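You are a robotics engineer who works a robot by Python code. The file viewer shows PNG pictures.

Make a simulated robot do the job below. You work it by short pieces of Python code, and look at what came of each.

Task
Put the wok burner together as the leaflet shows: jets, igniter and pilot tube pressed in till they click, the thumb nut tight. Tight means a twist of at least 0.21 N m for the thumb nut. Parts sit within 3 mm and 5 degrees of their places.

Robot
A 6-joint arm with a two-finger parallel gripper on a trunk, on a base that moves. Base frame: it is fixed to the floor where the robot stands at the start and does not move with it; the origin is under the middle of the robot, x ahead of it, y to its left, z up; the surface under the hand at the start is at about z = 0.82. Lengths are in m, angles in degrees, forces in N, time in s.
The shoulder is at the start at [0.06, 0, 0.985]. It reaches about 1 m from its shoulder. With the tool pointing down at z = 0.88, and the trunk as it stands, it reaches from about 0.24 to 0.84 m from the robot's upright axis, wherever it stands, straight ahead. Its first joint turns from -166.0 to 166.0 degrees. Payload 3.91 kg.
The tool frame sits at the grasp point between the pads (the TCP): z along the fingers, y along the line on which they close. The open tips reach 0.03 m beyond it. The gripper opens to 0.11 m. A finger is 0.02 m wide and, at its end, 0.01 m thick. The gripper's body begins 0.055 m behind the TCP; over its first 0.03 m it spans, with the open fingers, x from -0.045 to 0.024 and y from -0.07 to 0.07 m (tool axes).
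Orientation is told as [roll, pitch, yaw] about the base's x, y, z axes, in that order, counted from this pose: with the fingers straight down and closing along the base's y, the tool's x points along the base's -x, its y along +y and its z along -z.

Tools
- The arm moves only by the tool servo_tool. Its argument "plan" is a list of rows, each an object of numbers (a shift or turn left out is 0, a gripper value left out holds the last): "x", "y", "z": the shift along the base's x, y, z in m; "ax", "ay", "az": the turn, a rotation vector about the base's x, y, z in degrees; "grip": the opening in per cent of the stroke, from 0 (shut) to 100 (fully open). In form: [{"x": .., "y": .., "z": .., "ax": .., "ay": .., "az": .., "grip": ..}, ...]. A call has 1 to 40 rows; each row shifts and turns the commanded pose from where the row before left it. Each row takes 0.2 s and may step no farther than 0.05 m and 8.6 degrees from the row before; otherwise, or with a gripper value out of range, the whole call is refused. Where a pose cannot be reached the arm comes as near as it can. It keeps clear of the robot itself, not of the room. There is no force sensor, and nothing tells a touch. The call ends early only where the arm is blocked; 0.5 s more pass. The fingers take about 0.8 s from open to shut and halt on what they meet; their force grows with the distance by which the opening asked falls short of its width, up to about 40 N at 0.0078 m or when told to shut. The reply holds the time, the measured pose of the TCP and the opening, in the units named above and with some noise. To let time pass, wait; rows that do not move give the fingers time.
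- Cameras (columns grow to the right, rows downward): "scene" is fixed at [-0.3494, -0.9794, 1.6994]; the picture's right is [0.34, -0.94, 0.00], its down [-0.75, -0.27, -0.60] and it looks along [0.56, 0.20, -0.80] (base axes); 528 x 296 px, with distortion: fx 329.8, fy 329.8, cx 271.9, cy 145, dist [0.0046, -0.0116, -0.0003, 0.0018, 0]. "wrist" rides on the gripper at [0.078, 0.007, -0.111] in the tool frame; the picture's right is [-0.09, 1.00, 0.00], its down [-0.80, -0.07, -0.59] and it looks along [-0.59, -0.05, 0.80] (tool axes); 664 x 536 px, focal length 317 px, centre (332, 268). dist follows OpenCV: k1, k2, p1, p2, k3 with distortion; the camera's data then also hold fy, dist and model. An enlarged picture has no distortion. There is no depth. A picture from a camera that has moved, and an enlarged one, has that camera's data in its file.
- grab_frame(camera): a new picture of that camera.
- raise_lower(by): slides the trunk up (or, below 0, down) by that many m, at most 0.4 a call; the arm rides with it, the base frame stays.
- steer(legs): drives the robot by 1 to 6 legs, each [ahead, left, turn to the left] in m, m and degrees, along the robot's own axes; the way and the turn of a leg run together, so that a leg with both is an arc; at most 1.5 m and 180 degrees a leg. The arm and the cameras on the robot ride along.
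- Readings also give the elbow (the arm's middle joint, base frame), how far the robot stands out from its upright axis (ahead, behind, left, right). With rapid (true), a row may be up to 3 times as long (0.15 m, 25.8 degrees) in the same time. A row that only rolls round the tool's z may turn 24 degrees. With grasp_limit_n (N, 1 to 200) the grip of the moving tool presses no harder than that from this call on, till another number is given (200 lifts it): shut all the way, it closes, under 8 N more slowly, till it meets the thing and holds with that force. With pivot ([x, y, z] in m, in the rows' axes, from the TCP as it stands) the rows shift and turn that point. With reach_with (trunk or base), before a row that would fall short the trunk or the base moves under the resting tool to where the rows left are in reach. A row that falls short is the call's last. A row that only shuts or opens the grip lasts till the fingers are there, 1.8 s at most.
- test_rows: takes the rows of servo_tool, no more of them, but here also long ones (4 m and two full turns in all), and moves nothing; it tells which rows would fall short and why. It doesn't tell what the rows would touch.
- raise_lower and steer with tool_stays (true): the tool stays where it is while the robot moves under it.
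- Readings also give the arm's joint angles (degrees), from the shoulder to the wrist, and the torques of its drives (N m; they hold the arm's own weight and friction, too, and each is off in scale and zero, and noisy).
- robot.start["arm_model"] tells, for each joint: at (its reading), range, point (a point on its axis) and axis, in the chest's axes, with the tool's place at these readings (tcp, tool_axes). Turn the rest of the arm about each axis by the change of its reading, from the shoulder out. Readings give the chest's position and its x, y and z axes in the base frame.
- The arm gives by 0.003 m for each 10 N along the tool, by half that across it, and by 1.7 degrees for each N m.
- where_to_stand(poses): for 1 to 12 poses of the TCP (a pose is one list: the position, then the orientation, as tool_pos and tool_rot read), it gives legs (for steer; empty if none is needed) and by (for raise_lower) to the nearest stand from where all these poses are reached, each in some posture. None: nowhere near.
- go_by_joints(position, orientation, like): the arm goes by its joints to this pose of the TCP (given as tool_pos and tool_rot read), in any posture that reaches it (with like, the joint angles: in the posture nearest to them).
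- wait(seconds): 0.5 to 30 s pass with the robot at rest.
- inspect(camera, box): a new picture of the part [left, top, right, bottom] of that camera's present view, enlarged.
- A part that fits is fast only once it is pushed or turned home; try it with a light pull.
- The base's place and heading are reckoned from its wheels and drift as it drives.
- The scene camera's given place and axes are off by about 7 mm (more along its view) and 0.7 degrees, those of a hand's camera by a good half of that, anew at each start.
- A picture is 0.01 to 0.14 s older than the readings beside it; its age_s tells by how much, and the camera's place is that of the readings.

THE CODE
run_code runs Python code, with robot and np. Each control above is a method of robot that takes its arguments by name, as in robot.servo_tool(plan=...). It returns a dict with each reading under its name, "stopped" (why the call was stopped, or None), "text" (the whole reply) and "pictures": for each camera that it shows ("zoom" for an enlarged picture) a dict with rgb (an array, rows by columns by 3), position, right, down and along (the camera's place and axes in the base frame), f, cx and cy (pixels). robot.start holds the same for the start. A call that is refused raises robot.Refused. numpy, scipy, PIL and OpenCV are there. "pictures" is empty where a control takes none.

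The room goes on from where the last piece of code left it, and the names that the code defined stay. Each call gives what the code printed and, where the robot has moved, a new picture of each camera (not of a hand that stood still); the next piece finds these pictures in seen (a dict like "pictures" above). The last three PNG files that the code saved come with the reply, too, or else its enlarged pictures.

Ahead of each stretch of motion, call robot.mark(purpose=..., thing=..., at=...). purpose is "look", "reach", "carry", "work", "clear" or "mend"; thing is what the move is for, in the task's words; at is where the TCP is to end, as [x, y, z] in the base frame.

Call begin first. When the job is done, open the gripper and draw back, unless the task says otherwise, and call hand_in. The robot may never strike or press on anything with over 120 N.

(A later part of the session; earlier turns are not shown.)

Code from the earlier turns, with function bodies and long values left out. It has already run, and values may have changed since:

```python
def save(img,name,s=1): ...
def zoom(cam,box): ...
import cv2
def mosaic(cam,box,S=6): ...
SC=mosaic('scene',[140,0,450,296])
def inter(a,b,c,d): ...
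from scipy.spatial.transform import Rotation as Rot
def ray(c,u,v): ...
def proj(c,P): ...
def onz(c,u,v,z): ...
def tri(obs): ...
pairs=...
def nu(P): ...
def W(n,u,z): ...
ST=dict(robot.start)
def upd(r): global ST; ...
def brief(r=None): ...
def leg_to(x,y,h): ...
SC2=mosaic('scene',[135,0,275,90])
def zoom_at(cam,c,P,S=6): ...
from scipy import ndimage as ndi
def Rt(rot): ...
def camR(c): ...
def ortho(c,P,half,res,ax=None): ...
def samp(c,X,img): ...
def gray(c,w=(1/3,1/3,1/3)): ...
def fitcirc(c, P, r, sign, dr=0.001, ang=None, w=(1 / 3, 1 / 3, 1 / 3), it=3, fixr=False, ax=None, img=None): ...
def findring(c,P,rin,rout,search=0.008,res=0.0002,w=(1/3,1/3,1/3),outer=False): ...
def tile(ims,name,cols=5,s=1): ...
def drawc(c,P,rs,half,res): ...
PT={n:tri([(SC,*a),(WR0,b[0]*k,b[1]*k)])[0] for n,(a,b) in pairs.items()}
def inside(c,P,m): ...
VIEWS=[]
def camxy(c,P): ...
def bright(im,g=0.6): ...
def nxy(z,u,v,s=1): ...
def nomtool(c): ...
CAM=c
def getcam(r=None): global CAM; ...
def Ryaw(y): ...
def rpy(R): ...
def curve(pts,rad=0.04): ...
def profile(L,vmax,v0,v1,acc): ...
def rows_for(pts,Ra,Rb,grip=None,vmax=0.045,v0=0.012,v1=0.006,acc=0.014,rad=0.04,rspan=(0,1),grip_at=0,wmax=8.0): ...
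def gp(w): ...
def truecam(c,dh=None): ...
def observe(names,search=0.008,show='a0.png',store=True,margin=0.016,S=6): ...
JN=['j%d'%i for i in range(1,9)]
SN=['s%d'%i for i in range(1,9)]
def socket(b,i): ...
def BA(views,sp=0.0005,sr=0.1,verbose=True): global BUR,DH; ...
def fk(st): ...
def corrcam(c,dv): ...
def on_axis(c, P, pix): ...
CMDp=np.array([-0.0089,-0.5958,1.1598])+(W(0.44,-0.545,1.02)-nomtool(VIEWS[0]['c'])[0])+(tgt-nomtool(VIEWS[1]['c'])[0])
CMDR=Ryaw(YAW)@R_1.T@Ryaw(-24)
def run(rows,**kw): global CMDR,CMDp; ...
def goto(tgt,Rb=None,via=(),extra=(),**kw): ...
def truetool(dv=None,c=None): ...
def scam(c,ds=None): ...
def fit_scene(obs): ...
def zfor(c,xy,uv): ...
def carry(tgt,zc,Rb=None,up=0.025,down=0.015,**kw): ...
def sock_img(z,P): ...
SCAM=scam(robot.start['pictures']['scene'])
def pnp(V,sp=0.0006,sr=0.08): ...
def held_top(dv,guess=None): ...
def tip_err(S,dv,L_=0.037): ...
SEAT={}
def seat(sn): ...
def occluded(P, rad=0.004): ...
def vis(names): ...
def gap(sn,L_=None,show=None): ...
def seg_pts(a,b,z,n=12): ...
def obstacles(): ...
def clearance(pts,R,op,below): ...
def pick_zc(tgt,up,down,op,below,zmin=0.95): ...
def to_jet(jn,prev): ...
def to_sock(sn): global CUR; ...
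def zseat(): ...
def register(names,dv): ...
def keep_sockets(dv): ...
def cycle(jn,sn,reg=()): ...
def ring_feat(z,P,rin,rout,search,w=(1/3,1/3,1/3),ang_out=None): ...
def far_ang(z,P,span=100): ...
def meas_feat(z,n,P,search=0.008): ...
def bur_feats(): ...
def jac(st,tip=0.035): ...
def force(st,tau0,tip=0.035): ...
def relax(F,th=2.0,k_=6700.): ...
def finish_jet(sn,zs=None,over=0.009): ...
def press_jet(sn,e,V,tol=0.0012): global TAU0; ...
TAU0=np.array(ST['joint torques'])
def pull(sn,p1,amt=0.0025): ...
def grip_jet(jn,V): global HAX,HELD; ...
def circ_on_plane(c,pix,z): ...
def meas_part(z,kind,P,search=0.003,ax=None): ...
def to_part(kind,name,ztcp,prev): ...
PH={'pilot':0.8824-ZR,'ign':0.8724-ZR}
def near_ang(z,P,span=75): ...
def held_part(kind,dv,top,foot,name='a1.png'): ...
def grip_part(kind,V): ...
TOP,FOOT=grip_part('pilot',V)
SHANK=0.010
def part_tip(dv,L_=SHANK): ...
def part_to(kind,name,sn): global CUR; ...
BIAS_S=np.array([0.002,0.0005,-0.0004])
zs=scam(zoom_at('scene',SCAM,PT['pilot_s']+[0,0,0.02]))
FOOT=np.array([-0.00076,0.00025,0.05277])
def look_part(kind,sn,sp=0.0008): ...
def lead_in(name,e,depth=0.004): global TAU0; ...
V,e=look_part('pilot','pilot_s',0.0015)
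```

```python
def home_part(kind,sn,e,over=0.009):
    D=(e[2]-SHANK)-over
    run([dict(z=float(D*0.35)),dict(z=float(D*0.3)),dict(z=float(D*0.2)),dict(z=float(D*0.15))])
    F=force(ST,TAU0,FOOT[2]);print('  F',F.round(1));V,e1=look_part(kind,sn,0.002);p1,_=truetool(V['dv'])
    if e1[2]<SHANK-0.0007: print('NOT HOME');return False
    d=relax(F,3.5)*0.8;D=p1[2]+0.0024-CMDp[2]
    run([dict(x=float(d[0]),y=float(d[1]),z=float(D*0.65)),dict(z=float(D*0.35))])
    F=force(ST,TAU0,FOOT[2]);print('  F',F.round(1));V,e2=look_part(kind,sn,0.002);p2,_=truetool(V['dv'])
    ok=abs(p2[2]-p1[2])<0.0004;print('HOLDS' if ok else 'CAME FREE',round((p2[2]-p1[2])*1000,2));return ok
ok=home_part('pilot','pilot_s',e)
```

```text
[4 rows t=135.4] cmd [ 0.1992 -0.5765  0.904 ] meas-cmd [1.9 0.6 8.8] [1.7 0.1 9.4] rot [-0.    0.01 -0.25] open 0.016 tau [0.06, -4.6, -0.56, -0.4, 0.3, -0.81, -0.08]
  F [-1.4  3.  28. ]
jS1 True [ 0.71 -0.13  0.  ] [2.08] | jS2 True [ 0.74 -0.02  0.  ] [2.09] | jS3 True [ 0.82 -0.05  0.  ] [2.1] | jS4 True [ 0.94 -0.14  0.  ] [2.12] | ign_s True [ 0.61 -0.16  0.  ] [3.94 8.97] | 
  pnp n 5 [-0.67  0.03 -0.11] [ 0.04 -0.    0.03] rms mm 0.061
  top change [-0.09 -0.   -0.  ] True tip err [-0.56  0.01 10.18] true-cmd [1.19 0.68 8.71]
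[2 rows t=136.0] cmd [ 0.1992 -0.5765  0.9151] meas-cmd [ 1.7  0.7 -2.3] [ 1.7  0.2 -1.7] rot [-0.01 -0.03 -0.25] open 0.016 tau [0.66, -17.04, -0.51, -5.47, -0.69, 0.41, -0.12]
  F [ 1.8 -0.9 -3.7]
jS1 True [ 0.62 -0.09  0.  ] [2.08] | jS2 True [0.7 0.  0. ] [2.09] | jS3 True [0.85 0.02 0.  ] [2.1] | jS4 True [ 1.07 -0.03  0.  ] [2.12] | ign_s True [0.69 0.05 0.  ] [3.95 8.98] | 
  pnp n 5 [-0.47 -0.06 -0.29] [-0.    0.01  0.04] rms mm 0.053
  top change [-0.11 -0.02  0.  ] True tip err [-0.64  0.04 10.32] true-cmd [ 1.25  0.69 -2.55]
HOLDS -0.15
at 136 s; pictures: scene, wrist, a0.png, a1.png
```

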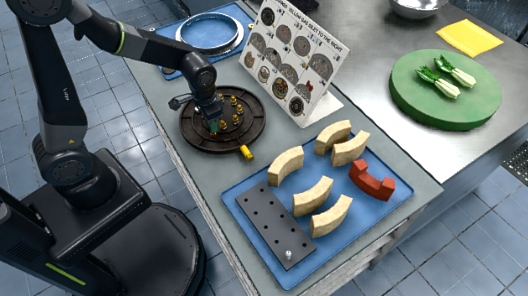

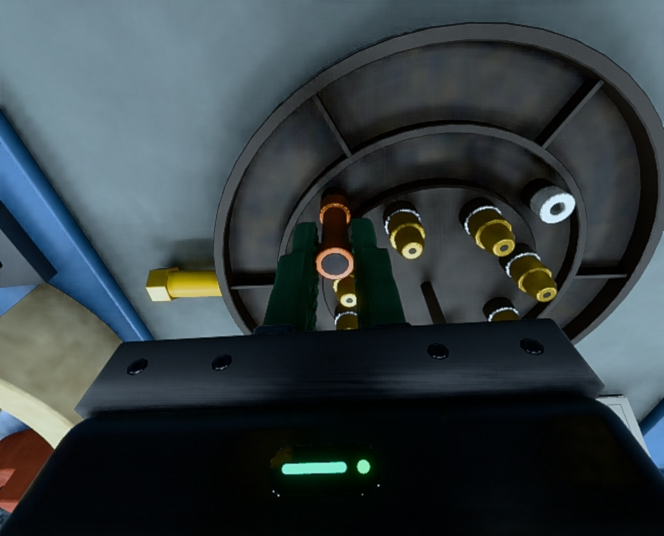

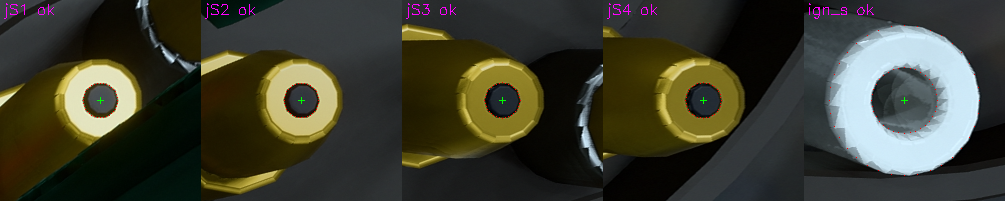

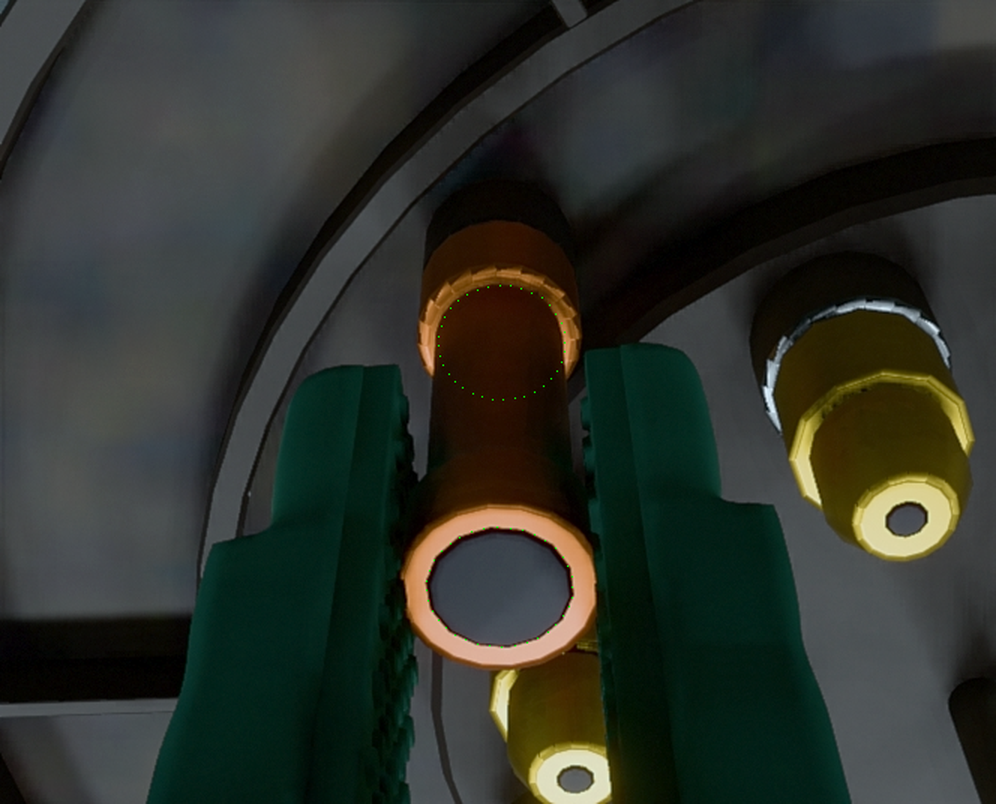

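```python
SEAT['pilot_s']=True;PT['pilotS']=PT['pilot_s']+[0,0,PH['pilot']]
_mf3=meas_feat
def meas_feat(z,n,P,search=0.008):
    if n=='pilotS': return meas_part(z,'pilot',P,search)
    if n=='ignS': return meas_part(z,'ign',P,search)
    return _mf3(z,n,P,search)
def bur_feats(): return vis(['jS%d'%i for i in range(1,9)]+['pilotS']+(['ignS'] if 'ign_s' in SEAT else []))
V=to_part('ign','igniter',0.8765,'pilot tube')
```

```text
[2 rows t=136.8] cmd [ 0.1992 -0.5765  0.9131] meas-cmd [ 0.8 -0.4 -0.6] [ 0.6 -1.6  0.5] rot [ 0.16  0.06 -0.13] open 0.0282 tau [0.33, -15.25, -0.63, -5.16, -0.51, 0.0, -0.13]
zc 0.965
[16 rows t=140.8] cmd [-0.0908 -0.9259  0.8768] meas-cmd [ 2.1  0.2 -2.9] [ 2.3  0.  -3.8] rot [-0.06 -0.22 -0.14] open 0.0318 tau [0.01, -26.96, -0.53, -7.3, -0.69, 0.0, -0.07]
h4 True [1.44 0.11 0.  ] [5.63] | h6 True [ 1.3 -0.1  0. ] [5.6] | h3 True [1.03 0.14 0.  ] [5.59] | h5 True [ 0.91 -0.01  0.  ] [5.57] | h7 True [ 0.84 -0.15  0.  ] [5.61] | 
  pnp n 5 [-0.48  0.11 -0.53] [ 0.02  0.07 -0.02] rms mm 0.035
part in tool [0.2254 0.0559 0.9583] true-cmd [ 1.6433  0.32   -3.4412]
[-0.0545  0.1895  0.    ] [np.float64(0.004012523586290202)] True
at 141 s; pictures: scene, wrist, a1.png
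```

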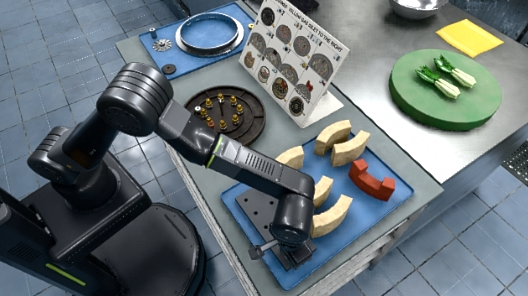

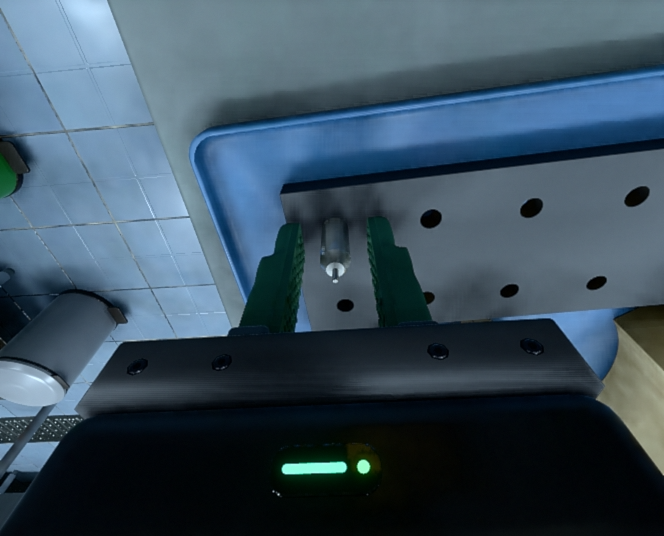

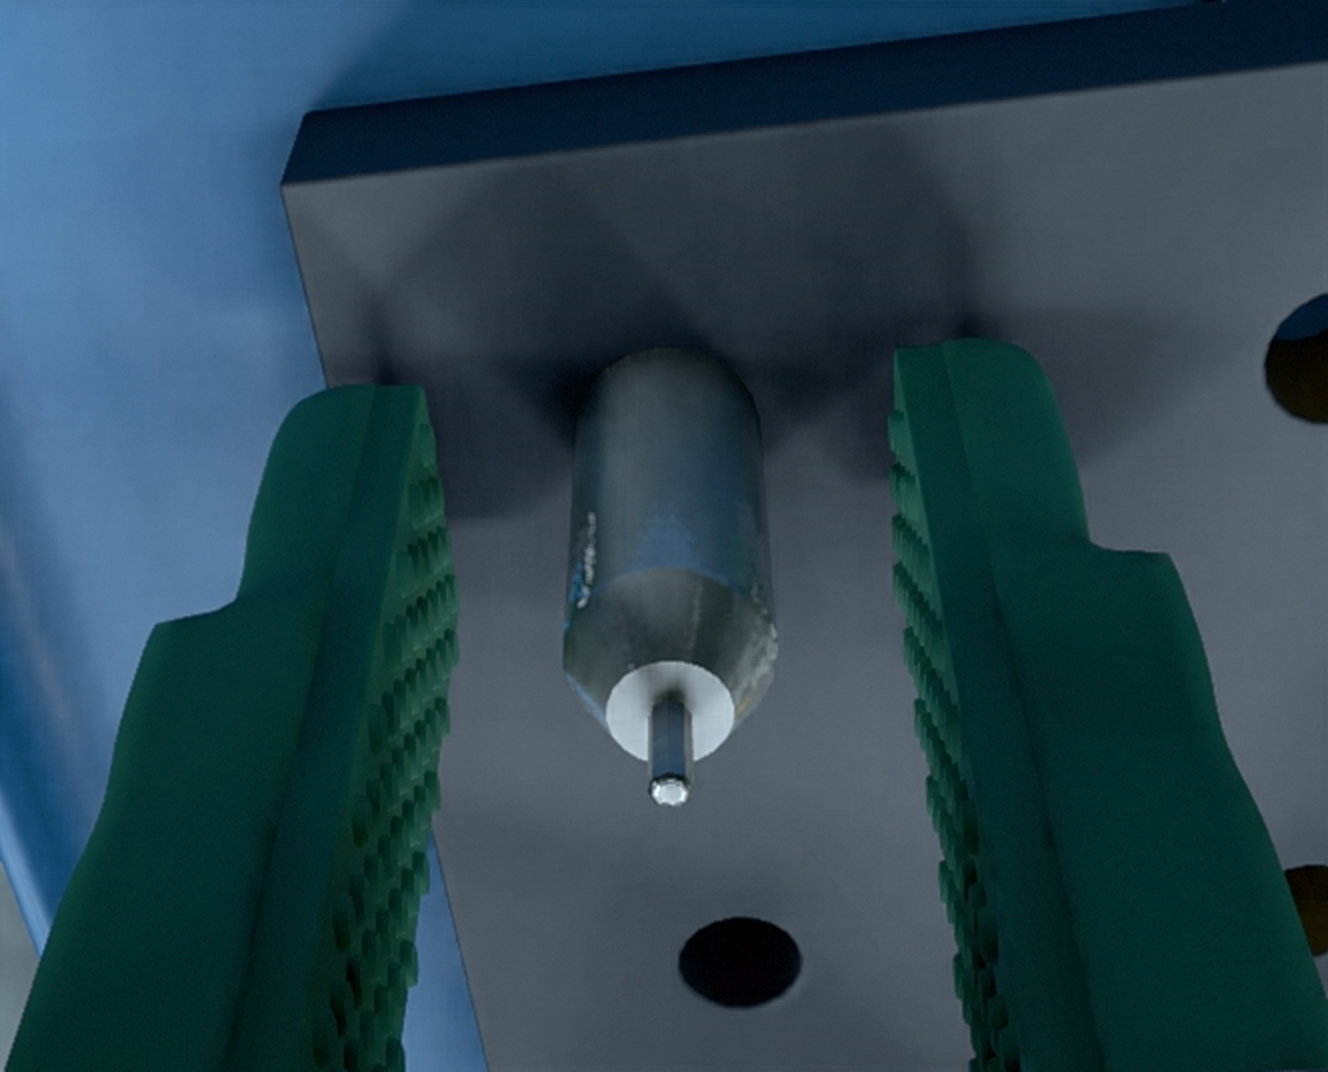

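```python
_ob=obstacles
def obstacles(): return _ob()+[(PT['pilotS'],0.009)]
TOP,FOOT=grip_part('ign',V)
if abs(FOOT[0]-TOP[0])>0.0006 or abs(FOOT[1]-TOP[1])>0.0006:
    print('foot fit doubtful')
else:
    BIAS_S=np.array([0.0015,0.0005,-0.0008]);V,e=part_to('ign','igniter','ign_s')
```

```text
[1 rows t=141.8] cmd [-0.0908 -0.9259  0.8768] meas-cmd [ 1.7  0.2 -3.3] [ 3.5 -1.2 -2.1] rot [ 0.09 -0.07 -0.11] open 0.0123 tau [0.0, -26.74, -0.4, -7.3, -0.65, -0.03, -0.05]
h4 True [-0.86 -0.12  0.  ] [5.57] | h6 True [-0.72  0.03  0.  ] [5.54] | h3 True [-0.72 -0.31  0.  ] [5.53] | h5 True [-0.58 -0.16  0.  ] [5.53] | h7 True [-0.41 -0.01  0.  ] [5.56] | 
  pnp n 5 [0.05 0.06 0.54] [ 0.02 -0.01 -0.03] rms mm 0.016
  top [0.37 0.04 1.62] True foot [-0.43  0.77 37.92] 0.252
foot fit doubtful
at 142 s; pictures: scene, wrist, a2.png
```

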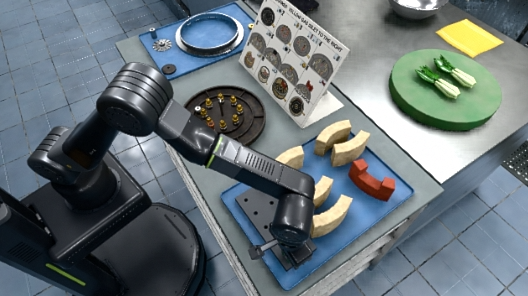

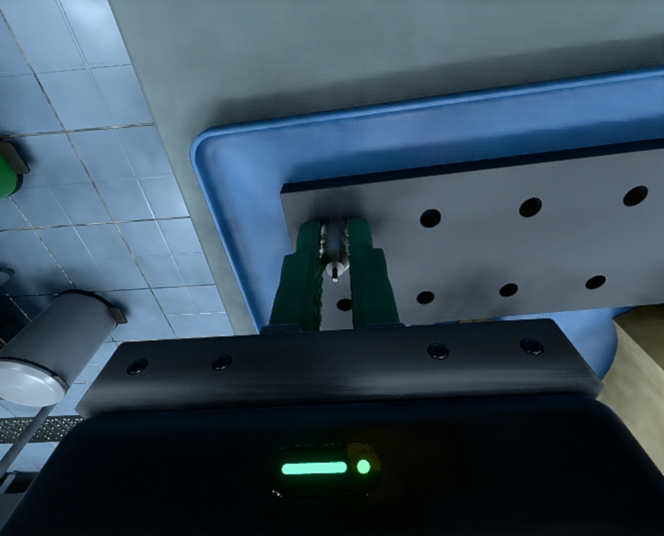

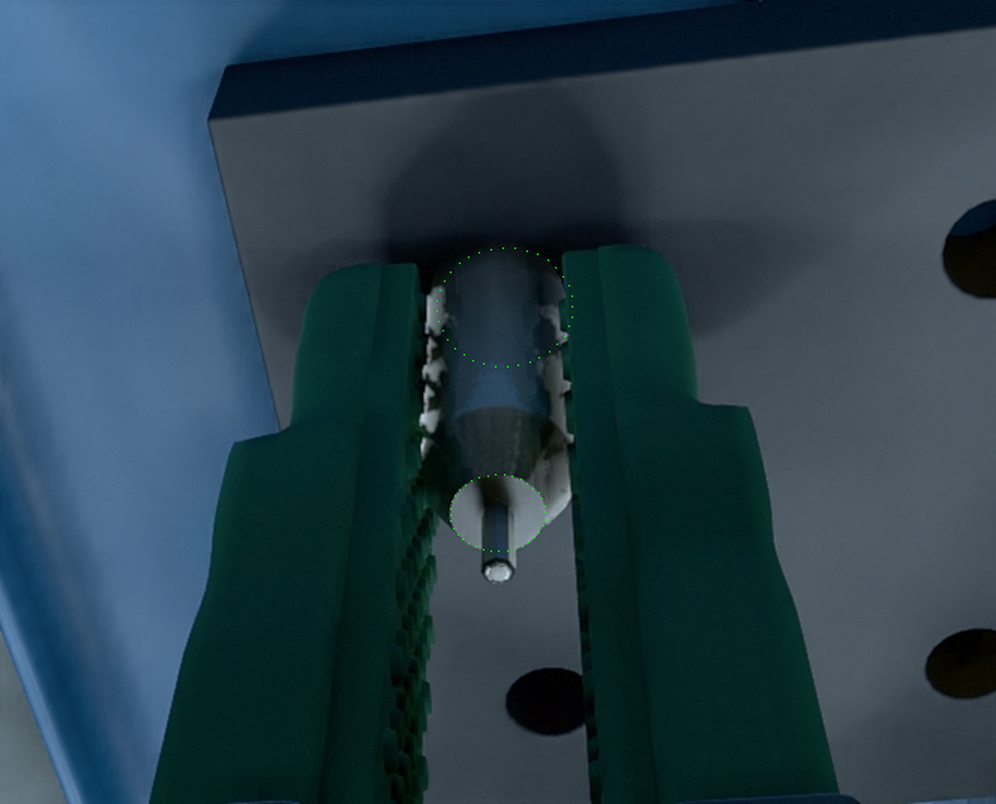

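```python
p,R=truetool(VIEWS[-1]['dv']);FOOT=TOP+R.T@np.array([0,0,-PH['ign']]);FOOT[1]=0.00003;print(FOOT*1000)
BIAS_S=np.array([0.0015,0.0005,-0.0015]);V,e=part_to('ign','igniter','ign_s')
```

```text
[ 0.3592  0.03   37.9188]
zc 0.973
[19 rows t=146.7] cmd [ 0.2788 -0.481   0.9155] meas-cmd [-0.1  2.9 -1.7] [-1.2  2.2 -0.5] rot [ 0.13 -0.08 -0.06] open 0.0123 tau [0.55, -15.2, -0.45, -5.27, -0.48, -0.08, -0.1]
jS1 True [-0.29  0.73  0.  ] [2.07] | jS2 True [-0.29  0.37  0.  ] [2.07] | jS3 True [-0.5   0.12  0.  ] [2.07] | pilotS True [-0.13  0.45  0.  ] [6.29] | 
  pnp n 4 [0.27 0.28 0.63] [-0.04 -0.01 -0.03] rms mm 0.05
  top change [-0.09 -0.01  0.  ] True tip err [ 1.29 -2.71 -6.48] true-cmd [ 0.13  3.14 -1.02]
at 147 s; pictures: scene, wrist, a0.png, a1.png
```

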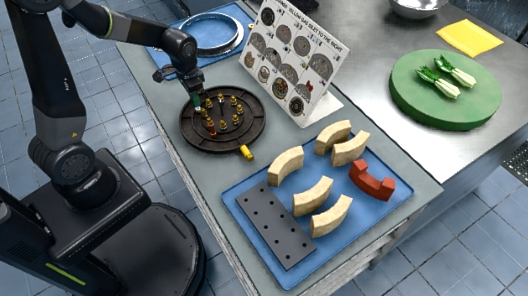

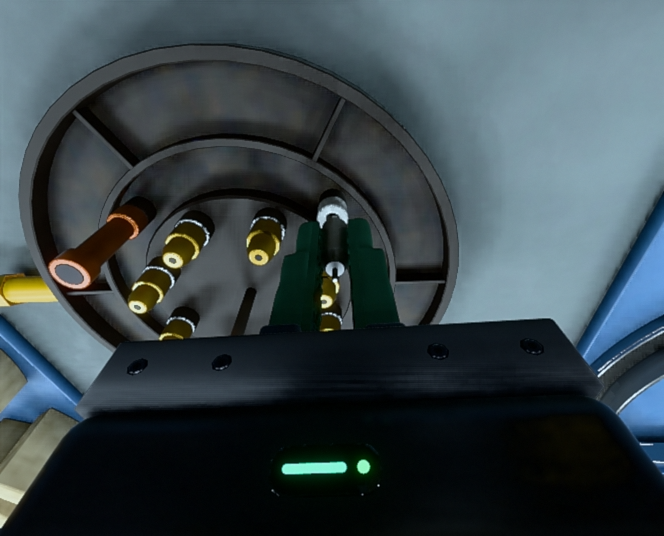

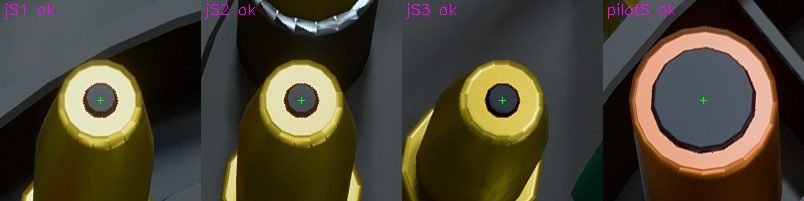

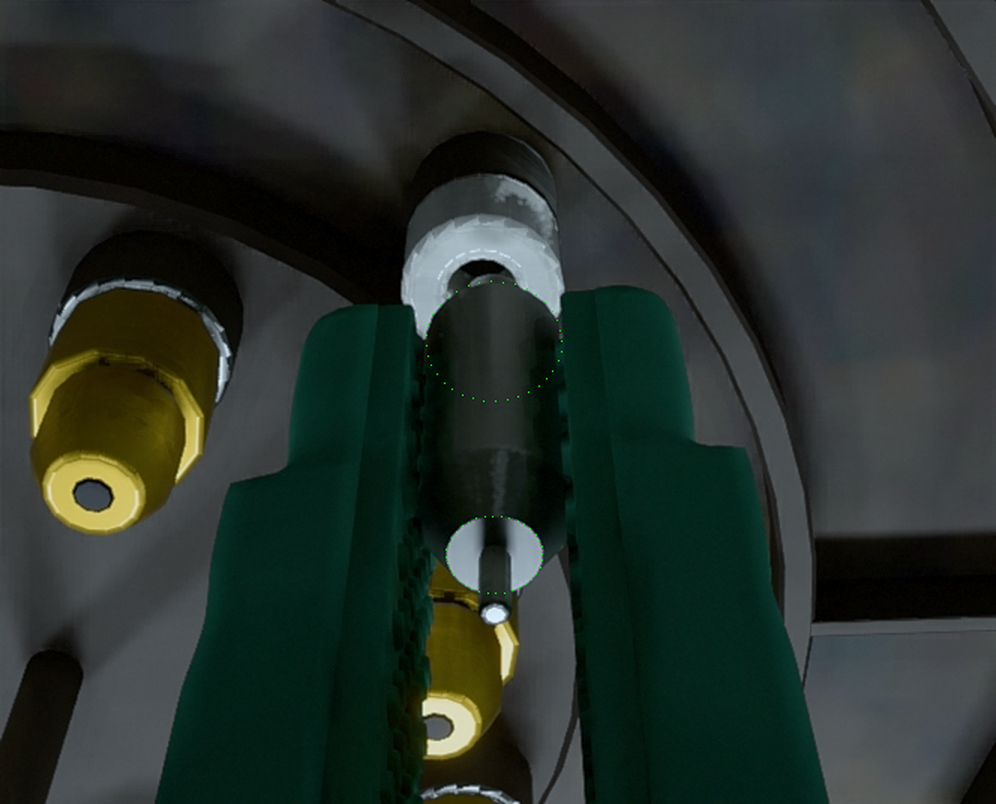

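```python
run([dict(x=float(e[0]*0.8),y=float(e[1]*0.8),z=float((e[2]+0.003)*0.6)),dict(z=float((e[2]+0.003)*0.4))])
V,e=look_part('ign','ign_s')
if np.hypot(e[0],e[1])<0.0014:
    F=lead_in('igniter',e);V,e=look_part('ign','ign_s',0.0015)
    if F[2]<4 and e[2]>0.002: ok=home_part('ign','ign_s',e)
```

```text
[2 rows t=147.4] cmd [ 0.2799 -0.4832  0.912 ] meas-cmd [-0.6  2.5 -1.2] [-0.6  1.4 -0.5] rot [ 0.09 -0.04 -0.09] open 0.0123 tau [-0.31, -16.06, -0.49, -5.29, -0.63, -0.08, -0.05]
jS1 True [-0.5  -0.33  0.  ] [2.1] | jS2 True [-0.54 -0.19  0.  ] [2.09] | jS3 True [-0.49 -0.1   0.  ] [2.09] | pilotS True [-0.7  -0.58  0.  ] [6.36] | 
  pnp n 4 [ 0.62 -0.25 -0.49] [-0.01 -0.02 -0.02] rms mm 0.044
  top change [-0.08 -0.   -0.  ] True tip err [ 0.38  0.32 -2.34] true-cmd [ 0.03  2.28 -1.68]
[3 rows t=148.4] cmd [ 0.2802 -0.4829  0.9057] meas-cmd [-0.8  1.6 -0.1] [-0.2  0.8 -1. ] rot [ 0.06  0.12 -0.22] open 0.0123 tau [0.67, -15.73, -0.31, -6.31, -0.77, -0.17, -0.12]
  F [-0.6  1.2 -0.3]
jS1 True [-1.08 -2.08  0.  ] [2.13] | jS2 True [-1.06 -1.41  0.  ] [2.12] | jS3 True [-0.7  -0.99  0.  ] [2.11] | jS4 True [-0.27 -0.96  0.  ] [2.1] | pilotS True [-1.56 -2.38  0.  ] [6.45] | 
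  pnp n 5 [ 1.24 -0.1  -1.58] [ 0.02 -0.05  0.01] rms mm 0.055
  top change [-0.1  -0.01 -0.  ] True tip err [-0.3   0.77  3.98] true-cmd [ 0.48  1.54 -1.66]
[4 rows t=149.4] cmd [ 0.2802 -0.4829  0.8907] meas-cmd [-0.1  1.5  8.1] [-1.1  1.2  7.8] rot [ 0.02 -0.13 -0.16] open 0.0123 tau [0.99, -6.59, -0.57, -2.41, 0.01, -1.09, -0.13]
  F [-3.7  3.7 24.2]
jS1 True [-0.29 -2.03  0.  ] [2.12] | jS2 True [-0.26 -1.6   0.  ] [2.11] | jS3 True [-0.01 -1.42  0.  ] [2.1] | pilotS True [-0.63 -2.21  0.  ] [6.41] | 
  pnp n 4 [ 0.39  0.54 -1.13] [-0.02 -0.    0.02] rms mm 0.036
  top change [-0.14 -0.    0.  ] True tip err [-0.26  0.31 10.33] true-cmd [0.27 2.07 7.01]
[2 rows t=150.0] cmd [ 0.2798 -0.4824  0.9001] meas-cmd [ 0.4  1.  -1.2] [-0.7  0.7 -1.6] rot [ 0.07 -0.04 -0.19] open 0.0123 tau [0.84, -18.59, -0.26, -8.25, -1.35, -0.68, -0.03]
  F [-2.1  2.9 -5.7]
jS1 True [-0.31 -2.07  0.  ] [2.12] | jS2 True [-0.25 -1.66  0.  ] [2.1] | jS3 True [ 0.03 -1.47  0.  ] [2.11] | pilotS True [-0.65 -2.29  0.  ] [6.42] | 
  pnp n 4 [ 0.38  0.55 -1.2 ] [-0.02 -0.    0.03] rms mm 0.042
  top change [-0.11 -0.    0.  ] True tip err [-0.26  0.32 10.34] true-cmd [ 0.79  1.58 -2.41]
HOLDS -0.01
at 150 s; pictures: scene, wrist, a0.png, a1.png
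```

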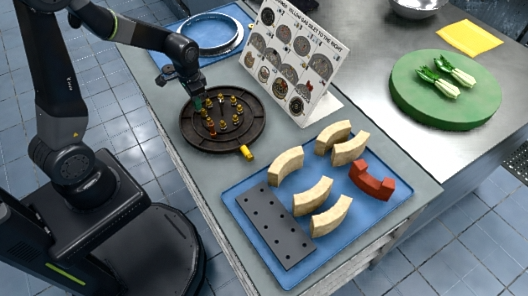

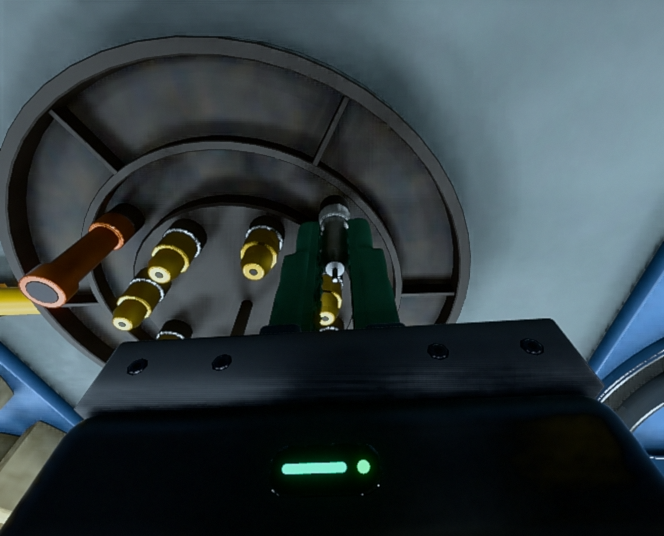

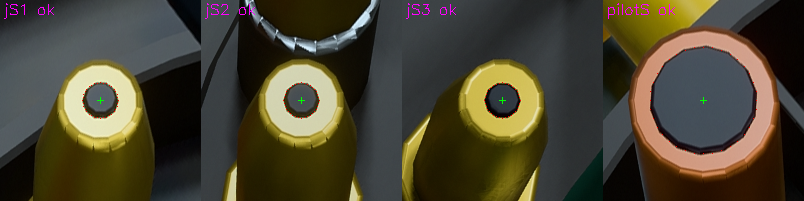

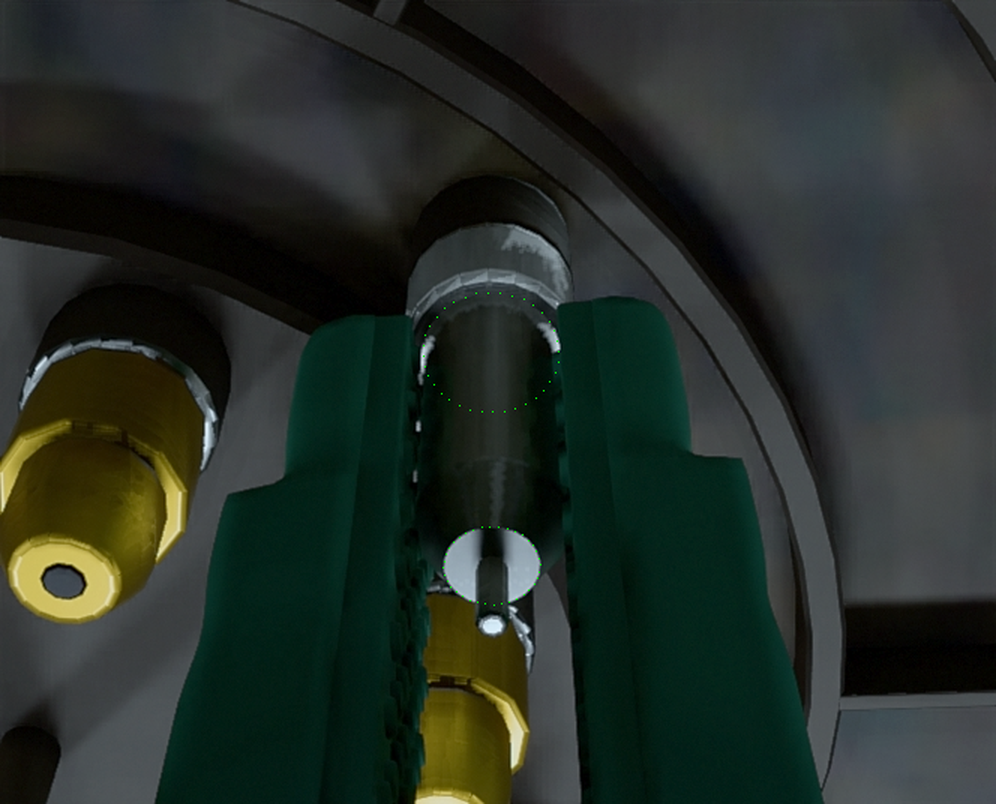

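```python
SEAT['ign_s']=True;PT['ignS']=PT['ign_s']+[0,0,PH['ign']]
obs=[(PT[n],np.array(pairs[n][0])+0.5) for n in JN+SN]+[(PT['pilot_s'],np.array((437.5,797.5))),(PT['ign_s'],np.array((346.5,649.5))),(PT['pilot'],np.array((995.,1432.5)))]
cc=scam(SC);obs2=[]
for n in JN:
    Q_,s_=findring(cc,PT[n],0.002,0.0045,search=0.002,res=0.0001);obs2.append((PT[n],proj(cc,Q_)))
for n in SN:
    if n=='s5': continue
    Q_,s_=findring(cc,PT[n],0.0053,0.0099,outer=True,search=0.002,res=0.0001);obs2.append((PT[n],proj(cc,Q_)))
DS,e=fit_scene(obs2);print(DS[:3],np.degrees(DS[3:]),e.std(),np.abs(e).max())
SCAM=scam(robot.start['pictures']['scene']);c2=scam(SC2)
ZT=0.824
def col(c,foot,top,zb=ZT):
    B=onz(c,*foot,zb);z,r_=zfor(c,B[:2],top);return B,z,r_
S_=1.6
for n,foot,top in(('sleeve',(186,358),(163,283)),('disc',(259,436),(253,409)),('cap',(324,670),(318,649)),('nut',(1118,269),(1120,246))):
    B,z,r_=col(c2,np.array(foot)/S_,np.array(top)/S_);print(n,B,nu(B),z,r_);PT[n]=np.array([*B[:2],z])
print('table edge',[nu(onz(scam(SC),u,v,0.82)) for u,v in((250,985),(745,1765),(90,700))])
print('leaflet',[nu(onz(scam(SC),u,v,0.821)) for u,v in((591,372),(973,773),(1224,635))])
```

```text
[-0.0061  0.0024 -0.0004] [-0.1815  0.5807 -0.3908] 0.14867903351552045 0.2978225198535256
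sleeve [ 0.6142 -0.0939  0.824 ] [0.5461 0.2963 0.824 ] 0.8622858409616134 [-1.26    0.4266]
disc [ 0.5766 -0.1536  0.824 ] [0.5522 0.226  0.824 ] 0.83773957614928 [-1.4752  0.4784]
cap [ 0.4524 -0.2578  0.824 ] [0.5162 0.0679 0.824 ] 0.8349845081731416 [-0.4117  0.135 ]
nut [ 0.8161 -0.463   0.824 ] [0.93   0.1242 0.824 ] 0.8360001047000242 [-2.011   0.1162]
table edge [array([ 0.3771, -0.3644,  0.82  ]), array([ 0.3904, -0.8303,  0.82  ]), array([ 0.3805, -0.1298,  0.82  ])]
leaflet [array([ 0.7704, -0.0389,  0.821 ]), array([ 0.7803, -0.4582,  0.821 ]), array([ 0.9694, -0.455 ,  0.821 ])]
at 150 s; pictures: none, as the robot has not moved
```

```python
robot.mark(purpose='clear',thing='igniter',at=(CMDp+[0,0,0.05]).tolist())
run([dict(z=-0.002,grip=gp(0.023)),dict()])
tgt=W(0.52,-0.15,0.99)
robot.mark(purpose='reach',thing='sleeve',at=tgt.tolist())
goto(tgt,via=[np.array([*CMDp[:2],0.99])],rad=0.05,v0=0.015,v1=0.012,grip=gp(0.045),grip_at=0.5)
V=observe(bur_feats(),search=0.004);pnp(V)
x0,y0,h0=ST['robot x, y, heading'];T=W(0.052,0.065,0);leg=leg_to(T[0],T[1],h0);print(leg)
p_before=nomtool(CAM)
robot.mark(purpose='reach',thing='sleeve',at=(CMDp+[T[0]-x0,T[1]-y0,0]).tolist())
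r=upd(robot.steer(legs=[leg]));print(r['text']);getcam();STAND=2
p,R=nomtool(CAM);print(p,nu(p),rpy(R),nu(np.array([*ST['robot x, y, heading'][:2],0])))
```

```text
[2 rows t=150.9] cmd [ 0.2798 -0.4824  0.8981] meas-cmd [1.6 2.  0.1] [ 1.2  1.2 -0.4] rot [ 0.07  0.   -0.08] open 0.0234 tau [0.13, -15.77, -0.7, -5.06, -0.49, 0.08, -0.08]
[6 rows t=152.7] cmd [ 0.3237 -0.4337  0.99  ] meas-cmd [ 2.8  1.5 -1.7] [ 1.8  1.8 -1.7] rot [ 0.12  0.13 -0.1 ] open 0.0456 tau [0.63, -14.25, -0.7, -6.77, -0.54, -0.07, -0.13]
jS1 True [1.05 0.25 0.  ] [2.06] | jS2 True [1.07 0.12 0.  ] [2.08] | jS3 True [ 0.97 -0.01  0.  ] [2.07] | jS4 True [ 0.83 -0.08  0.  ] [2.07] | jS7 True [0.8  0.19 0.  ] [2.06] | jS8 True [0.94 0.27 0.  ] [2.06] | pilotS True [1.06 0.11 0.  ] [6.31] | ignS True [ 0.9  -0.18  0.  ] [3.98] | 
  pnp n 8 [-0.87  0.39  0.37] [-0.03  0.04 -0.  ] rms mm 0.036
[0.07248277250728505, 0.35240334981036436, 0.0]
clock: 155.4
tool_pos: [0.5429, -0.133, 0.9889]
tool_rot: [0.0, 0.2, -36.8]
opening: 0.0456
joint angles: [-14.7, 23.5, 0.0, 93.0, 0.1, 63.7, 27.0]
joint torques: [-0.04, -14.67, -0.95, -7.06, -0.68, 0.02, -0.1]
elbow: [0.2587, -0.0182, 1.3967]
trunk travel left (down, up): [-0.4, 0.14]
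robot x, y, heading: [0.0793, 0.0262, -24.3]
stands out: [0.536, 0.28, 0.28, 0.28]
chest position: [0.0808, 0.0279, 0.9842]
chest axes: [[0.9109, -0.4127, -0.0008], [0.4127, 0.9109, -0.0003], [0.0009, 0.0, 1.0]]
[ 0.5433 -0.1323  0.9877] [0.5129 0.2229 0.9877] [ -0.0491   0.2305 -36.6951] [0.0474 0.0688 0.    ]
at 155 s; pictures: scene, wrist, a0.png
```

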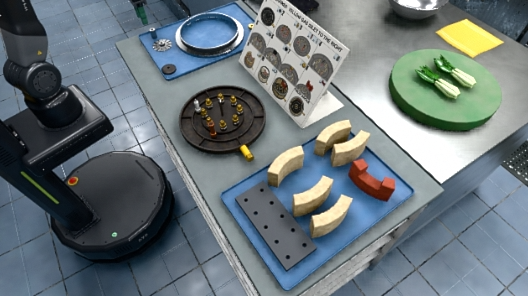

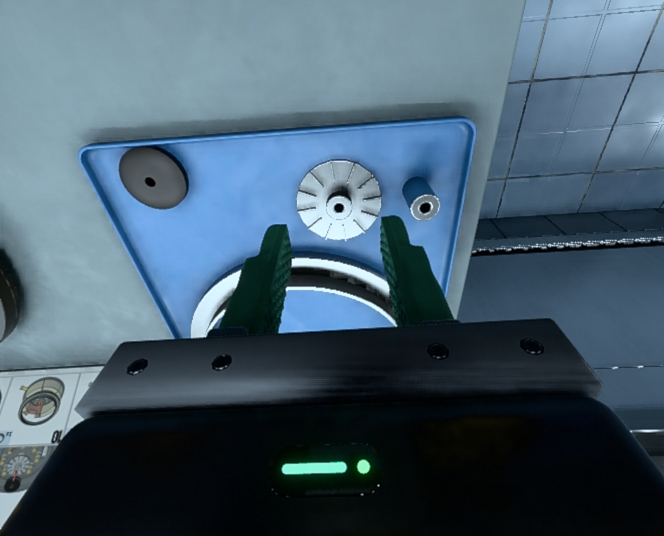

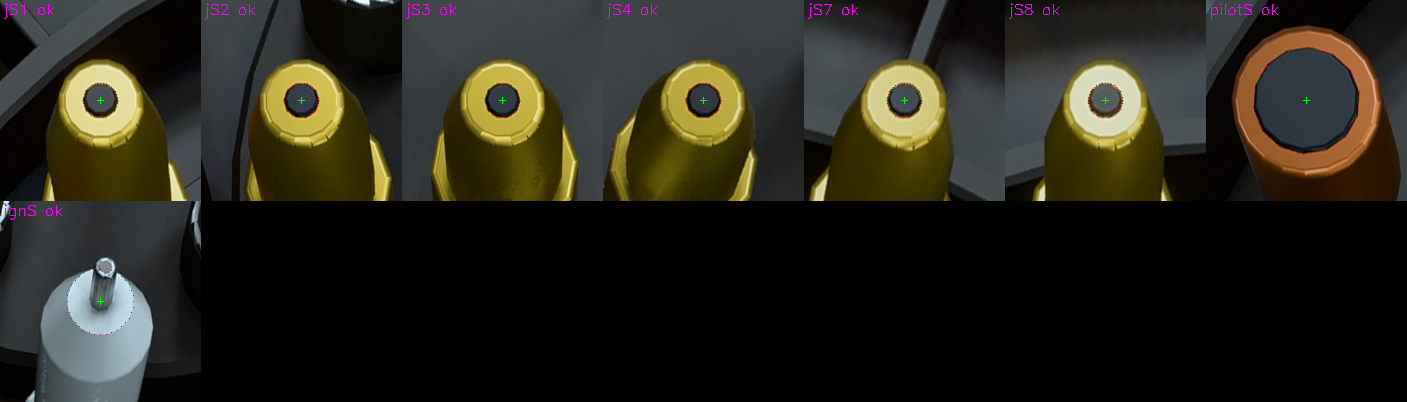

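```python
def rebase(b0,b1):
    global CMDp,CMDR
    Rz=Rot.from_euler('z',b1[2]-b0[2],degrees=True).as_matrix();CMDp=Rz@(CMDp-[b0[0],b0[1],0])+[b1[0],b1[1],0];CMDR=Rz@CMDR
rebase((x0,y0,h0),ST['robot x, y, heading']);print(CMDp,rpy(CMDR),(p-CMDp)*1000)
ct=truecam(CAM)
ZL1={n:truecam(zoom_at('wrist',ct,PT[n]-[0,0,0.008],s)) for n,s in(('sleeve',6),('disc',5.5),('cap',6))}
for i,n in enumerate(ZL1): save(bright(ZL1[n]['rgb'],0.9),f'a{i}.png',1.5)
```

```text
[ 0.5365 -0.1348  0.99  ] [ -0.    0.  -36.6] [ 6.7995  2.5014 -2.3088]
at 155 s; pictures: a0.png, a1.png, a2.png
```

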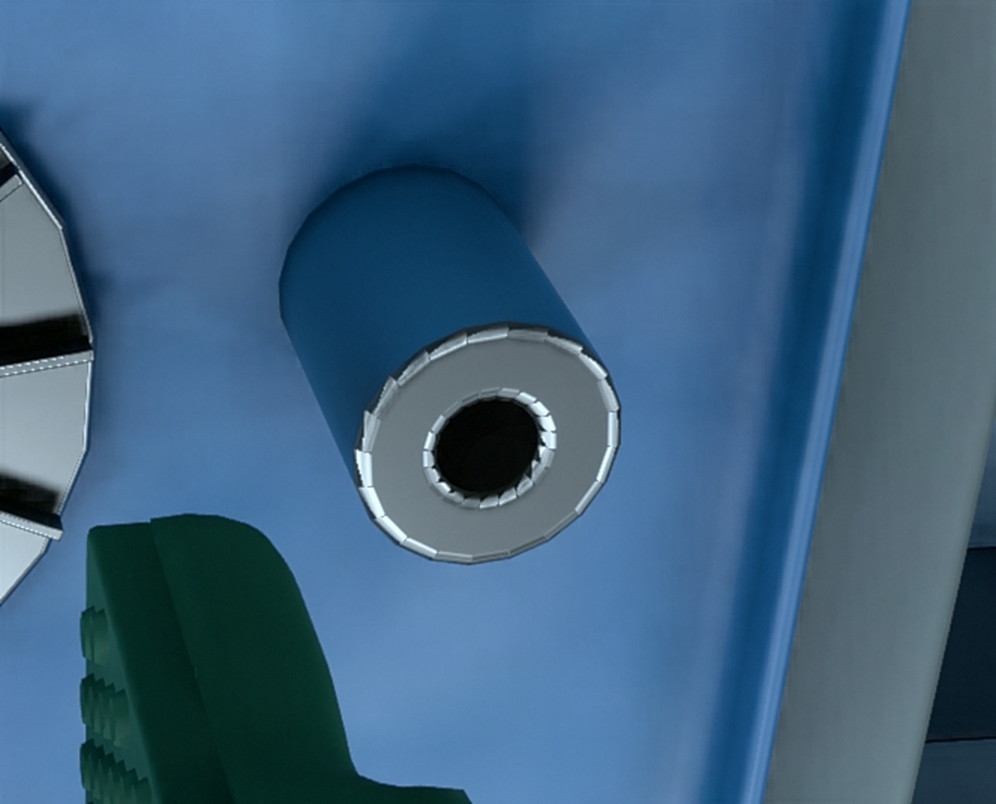

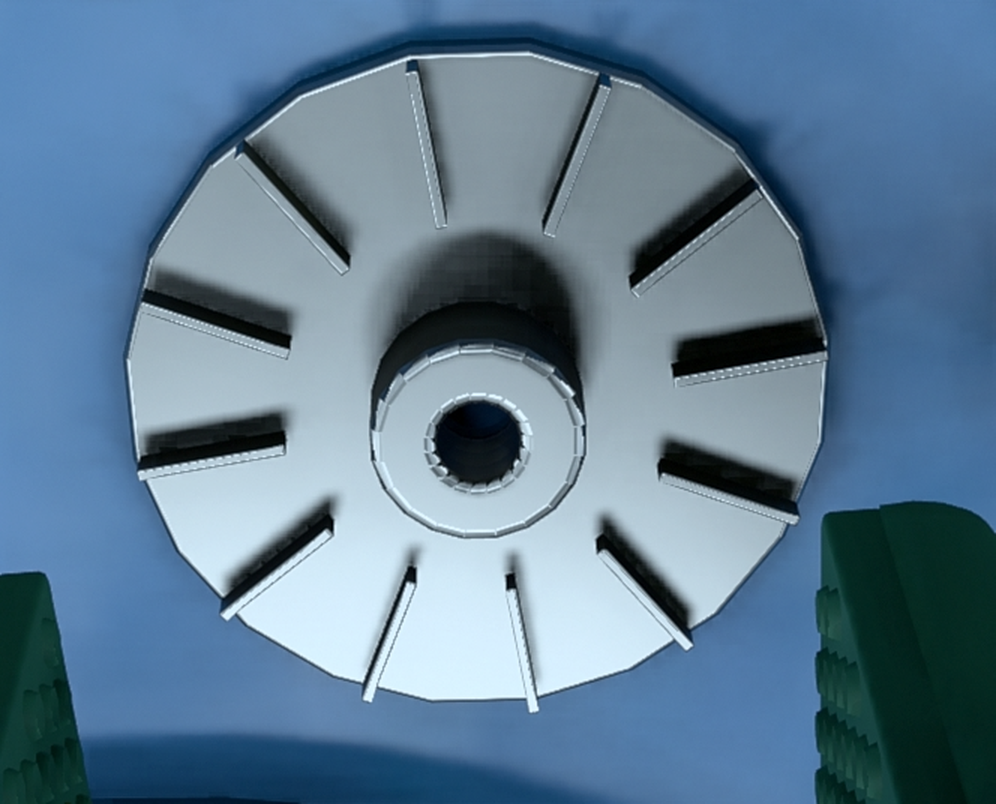

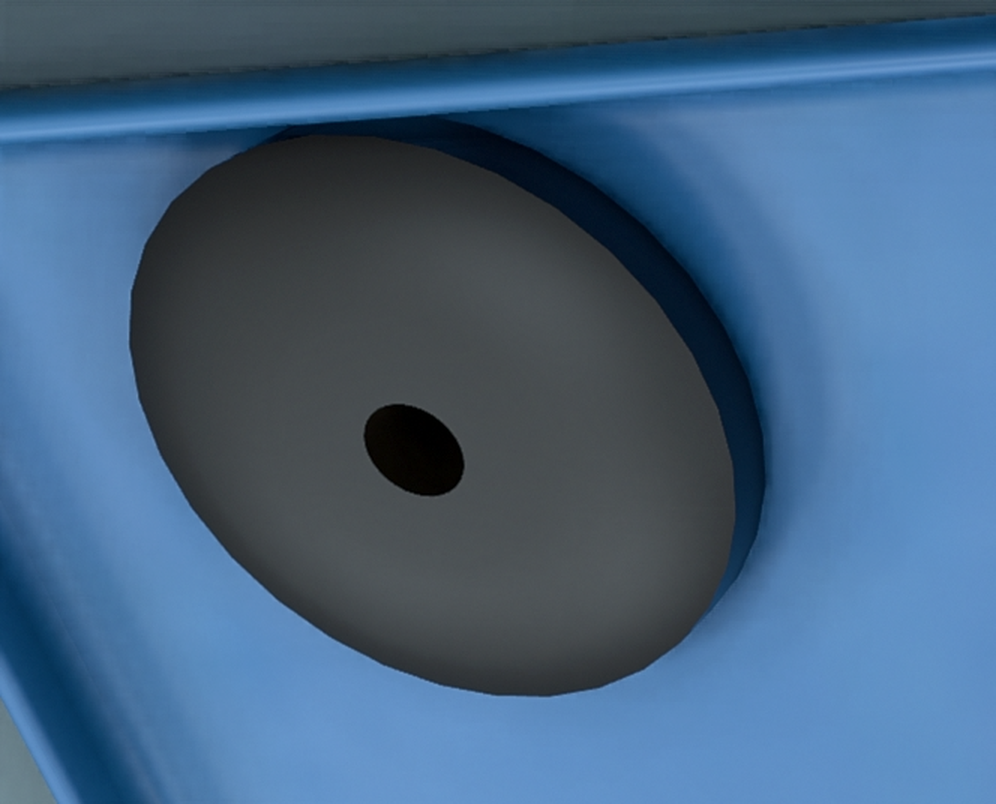

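```python
z=ZL1['sleeve'];f,e_=circ_on_plane(z,np.array([(279,287),(289,245),(318,205),(358,177),(405,164),(450,171),(487,193),(281,315)])/1.5,ZT);print('sleeve foot',f,e_)
print(' top',on_axis(z,np.array([*f[:2],0.872]),np.array([(355,465),(365,415),(392,375),(440,340),(505,323),(565,337),(605,370),(621,420),(605,480),(560,530),(500,560),(440,561),(385,532)])/1.5),zfor(z,f[:2],np.array((488,446))/1.5))
zt_=zfor(z,f[:2],np.array((488,446))/1.5)[0];PT['sleeve']=onz(z,488/1.5,446/1.5,zt_)
print(ring_feat(z,PT['sleeve'],0.0045,0.011,0.002))
z=ZL1['disc'];f,e_=circ_on_plane(z,np.array([(125,358),(148,250),(207,160),(300,96),(410,55),(525,52),(640,85),(735,148),(800,237),(828,340),(823,440),(782,535),(720,612),(632,668),(530,698),(432,701),(332,675),(240,622),(177,550)])/1.5,ZT+0.003);print('disc rim',f,e_)
zt_,r_=zfor(z,f[:2],np.array((478,441))/1.5);print(zt_,r_);PT['disc']=onz(z,478/1.5,441/1.5,zt_);print(ring_feat(z,PT['disc'],0.0045,0.011,0.002))
print(' hub foot',on_axis(z,PT['disc'],np.array([(374,385),(392,343),(425,314),(480,301),(530,313),(565,345),(580,385)])/1.5))
z=ZL1['cap'];f,e_=circ_on_plane(z,np.array([(450,120),(530,145),(600,188),(670,250),(720,320),(750,390),(765,455),(760,520),(738,575)])/1.5,ZT);print('cap foot',f,e_)
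print(' rim',on_axis(z,np.array([*f[:2],0.84]),np.array([(330,135),(410,142),(490,170),(560,213),(650,290),(700,370),(733,465),(730,560),(690,630),(600,688),(500,694),(380,662),(280,600),(190,500),(130,345),(146,245),(215,167)])/1.5))
zt_,r_=zfor(z,f[:2],np.array((414,450))/1.5);print(zt_,r_);PT['cap']=onz(z,414/1.5,450/1.5,zt_);print(fitcirc(z,PT['cap'],0.0045,1,0.001))
print({n:(PT[n],nu(PT[n])) for n in('sleeve','disc','cap')})
```

```text
sleeve foot [ 0.6123 -0.0964  0.0117] 0.07870404165696149
 top (array([0.8633, 0.0116]), np.float64(0.16146779651353588)) (np.float64(0.8633849694713267), array([-1.1131,  0.598 ]))
(array([ 0.6124, -0.0964,  0.8634]), np.float64(0.0047258215943833), 0.0001336687491357881, array([ 0.6124, -0.0963,  0.8634]), np.float64(0.011354114363663246), 6.52642603827594e-05)
disc rim [ 0.5758 -0.1561  0.0392] 0.4131436576563993
0.8373775209192398 [-0.7186  0.0181]
(array([ 0.576 , -0.1562,  0.8374]), np.float64(0.004903714259044625), 7.371464947291588e-05, array([ 0.576 , -0.1561,  0.8374]), np.float64(0.011259379604614128), 0.00010542427774621471)
 hub foot (array([0.8266, 0.0116]), np.float64(0.06572594034017117))
cap foot [ 0.4506 -0.2614  0.0278] 0.17842078104473788
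 rim (array([0.832 , 0.0278]), np.float64(0.22932338634484156))
0.8368987486195102 [-0.1875 -0.2429]
(array([ 0.4507, -0.2615,  0.8369]), np.float64(0.0045222217817169575), 1.7421120748803854e-05)
{'sleeve': (array([ 0.6123, -0.0962,  0.8634]), array([0.546 , 0.2933, 0.8634])), 'disc': (array([ 0.5759, -0.156 ,  0.8374]), array([0.5532, 0.2237, 0.8374])), 'cap': (array([ 0.4506, -0.2614,  0.8369]), array([0.517 , 0.0639, 0.8369]))}
at 155 s; pictures: none, as the robot has not moved
```

```python
CMDp=CMDp+[0.0062,0.002,-0.001]
_mf4=meas_feat
def meas_feat(z,n,P,search=0.008):
    if n in('sleeve','disc'):
        Q1,r1,e1,Q2,r2,e2=ring_feat(z,P,0.0046,0.0114,search,ang_out=None)
        Q,s=findring(z,P,0.0046,0.008,search=search);g=z['rgb'].astype(float).mean(2)
        a=np.radians(np.arange(0,360,5));D=np.stack([np.cos(a),np.sin(a),0*a],1);top=np.median(samp(z,Q+0.008*D,g));hole=np.median(samp(z,Q+0.003*D,g))
        Q1,r1,e1=fitcirc(z,Q,0.0046,1,0.0008,img=ndi.gaussian_filter(np.minimum(g,hole+0.4*(top-hole)),1.0))
        return Q1,[r1,r2,np.linalg.norm(Q1-Q2)],(e1<0.00015 and abs(r1-0.0046)<0.0005)
    if n=='cap':
        Q,s=findring(z,P,0.0045,0.008,search=search);Q,r,e=fitcirc(z,Q,0.0045,1,0.001);return Q,[r],(e<0.0001 and abs(r-0.0045)<0.0003)
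    return _mf4(z,n,P,search)
V=observe(['sleeve','disc','cap'],search=0.002,margin=0.018);VL=[V]
tgt=np.array([*PT['sleeve'][:2],0.876])
robot.mark(purpose='reach',thing='sleeve',at=tgt.tolist())
goto(tgt,Ryaw(-37),via=[tgt+[0,0,0.075]],rad=0.04,v0=0.015,v1=0.005,grip=gp(0.04))
V=observe(['sleeve','disc'],search=0.005,margin=0.02,show='a1.png');VL.append(V)
z=truecam(zoom_at('wrist',truecam(CAM),PT['sleeve']-[0,0,0.02],3));save(z['rgb'],'a2.png',1.5)
```

```text
sleeve True [ 0.04 -0.14  0.  ] [ 4.55 11.35  0.13] | disc True [ 0.12 -0.13  0.  ] [ 4.84 11.28  0.08] | cap True [ 0.04 -0.07  0.  ] [4.52] | 
[7 rows t=157.2] cmd [ 0.6123 -0.0962  0.876 ] meas-cmd [ 3.   1.8 -0.1] [ 0.1  0.5 -0.4] rot [ 0.25  0.04 -0.04] open 0.0403 tau [0.34, -19.62, -0.42, -5.99, -0.54, 0.08, -0.15]
sleeve False [2.26 0.46 0.  ] [ 5.11 11.05  0.46] | disc True [2.2  0.62 0.  ] [ 4.87 11.16  0.19] |
at 157 s; pictures: scene, wrist, a0.png, a1.png, a2.png
```

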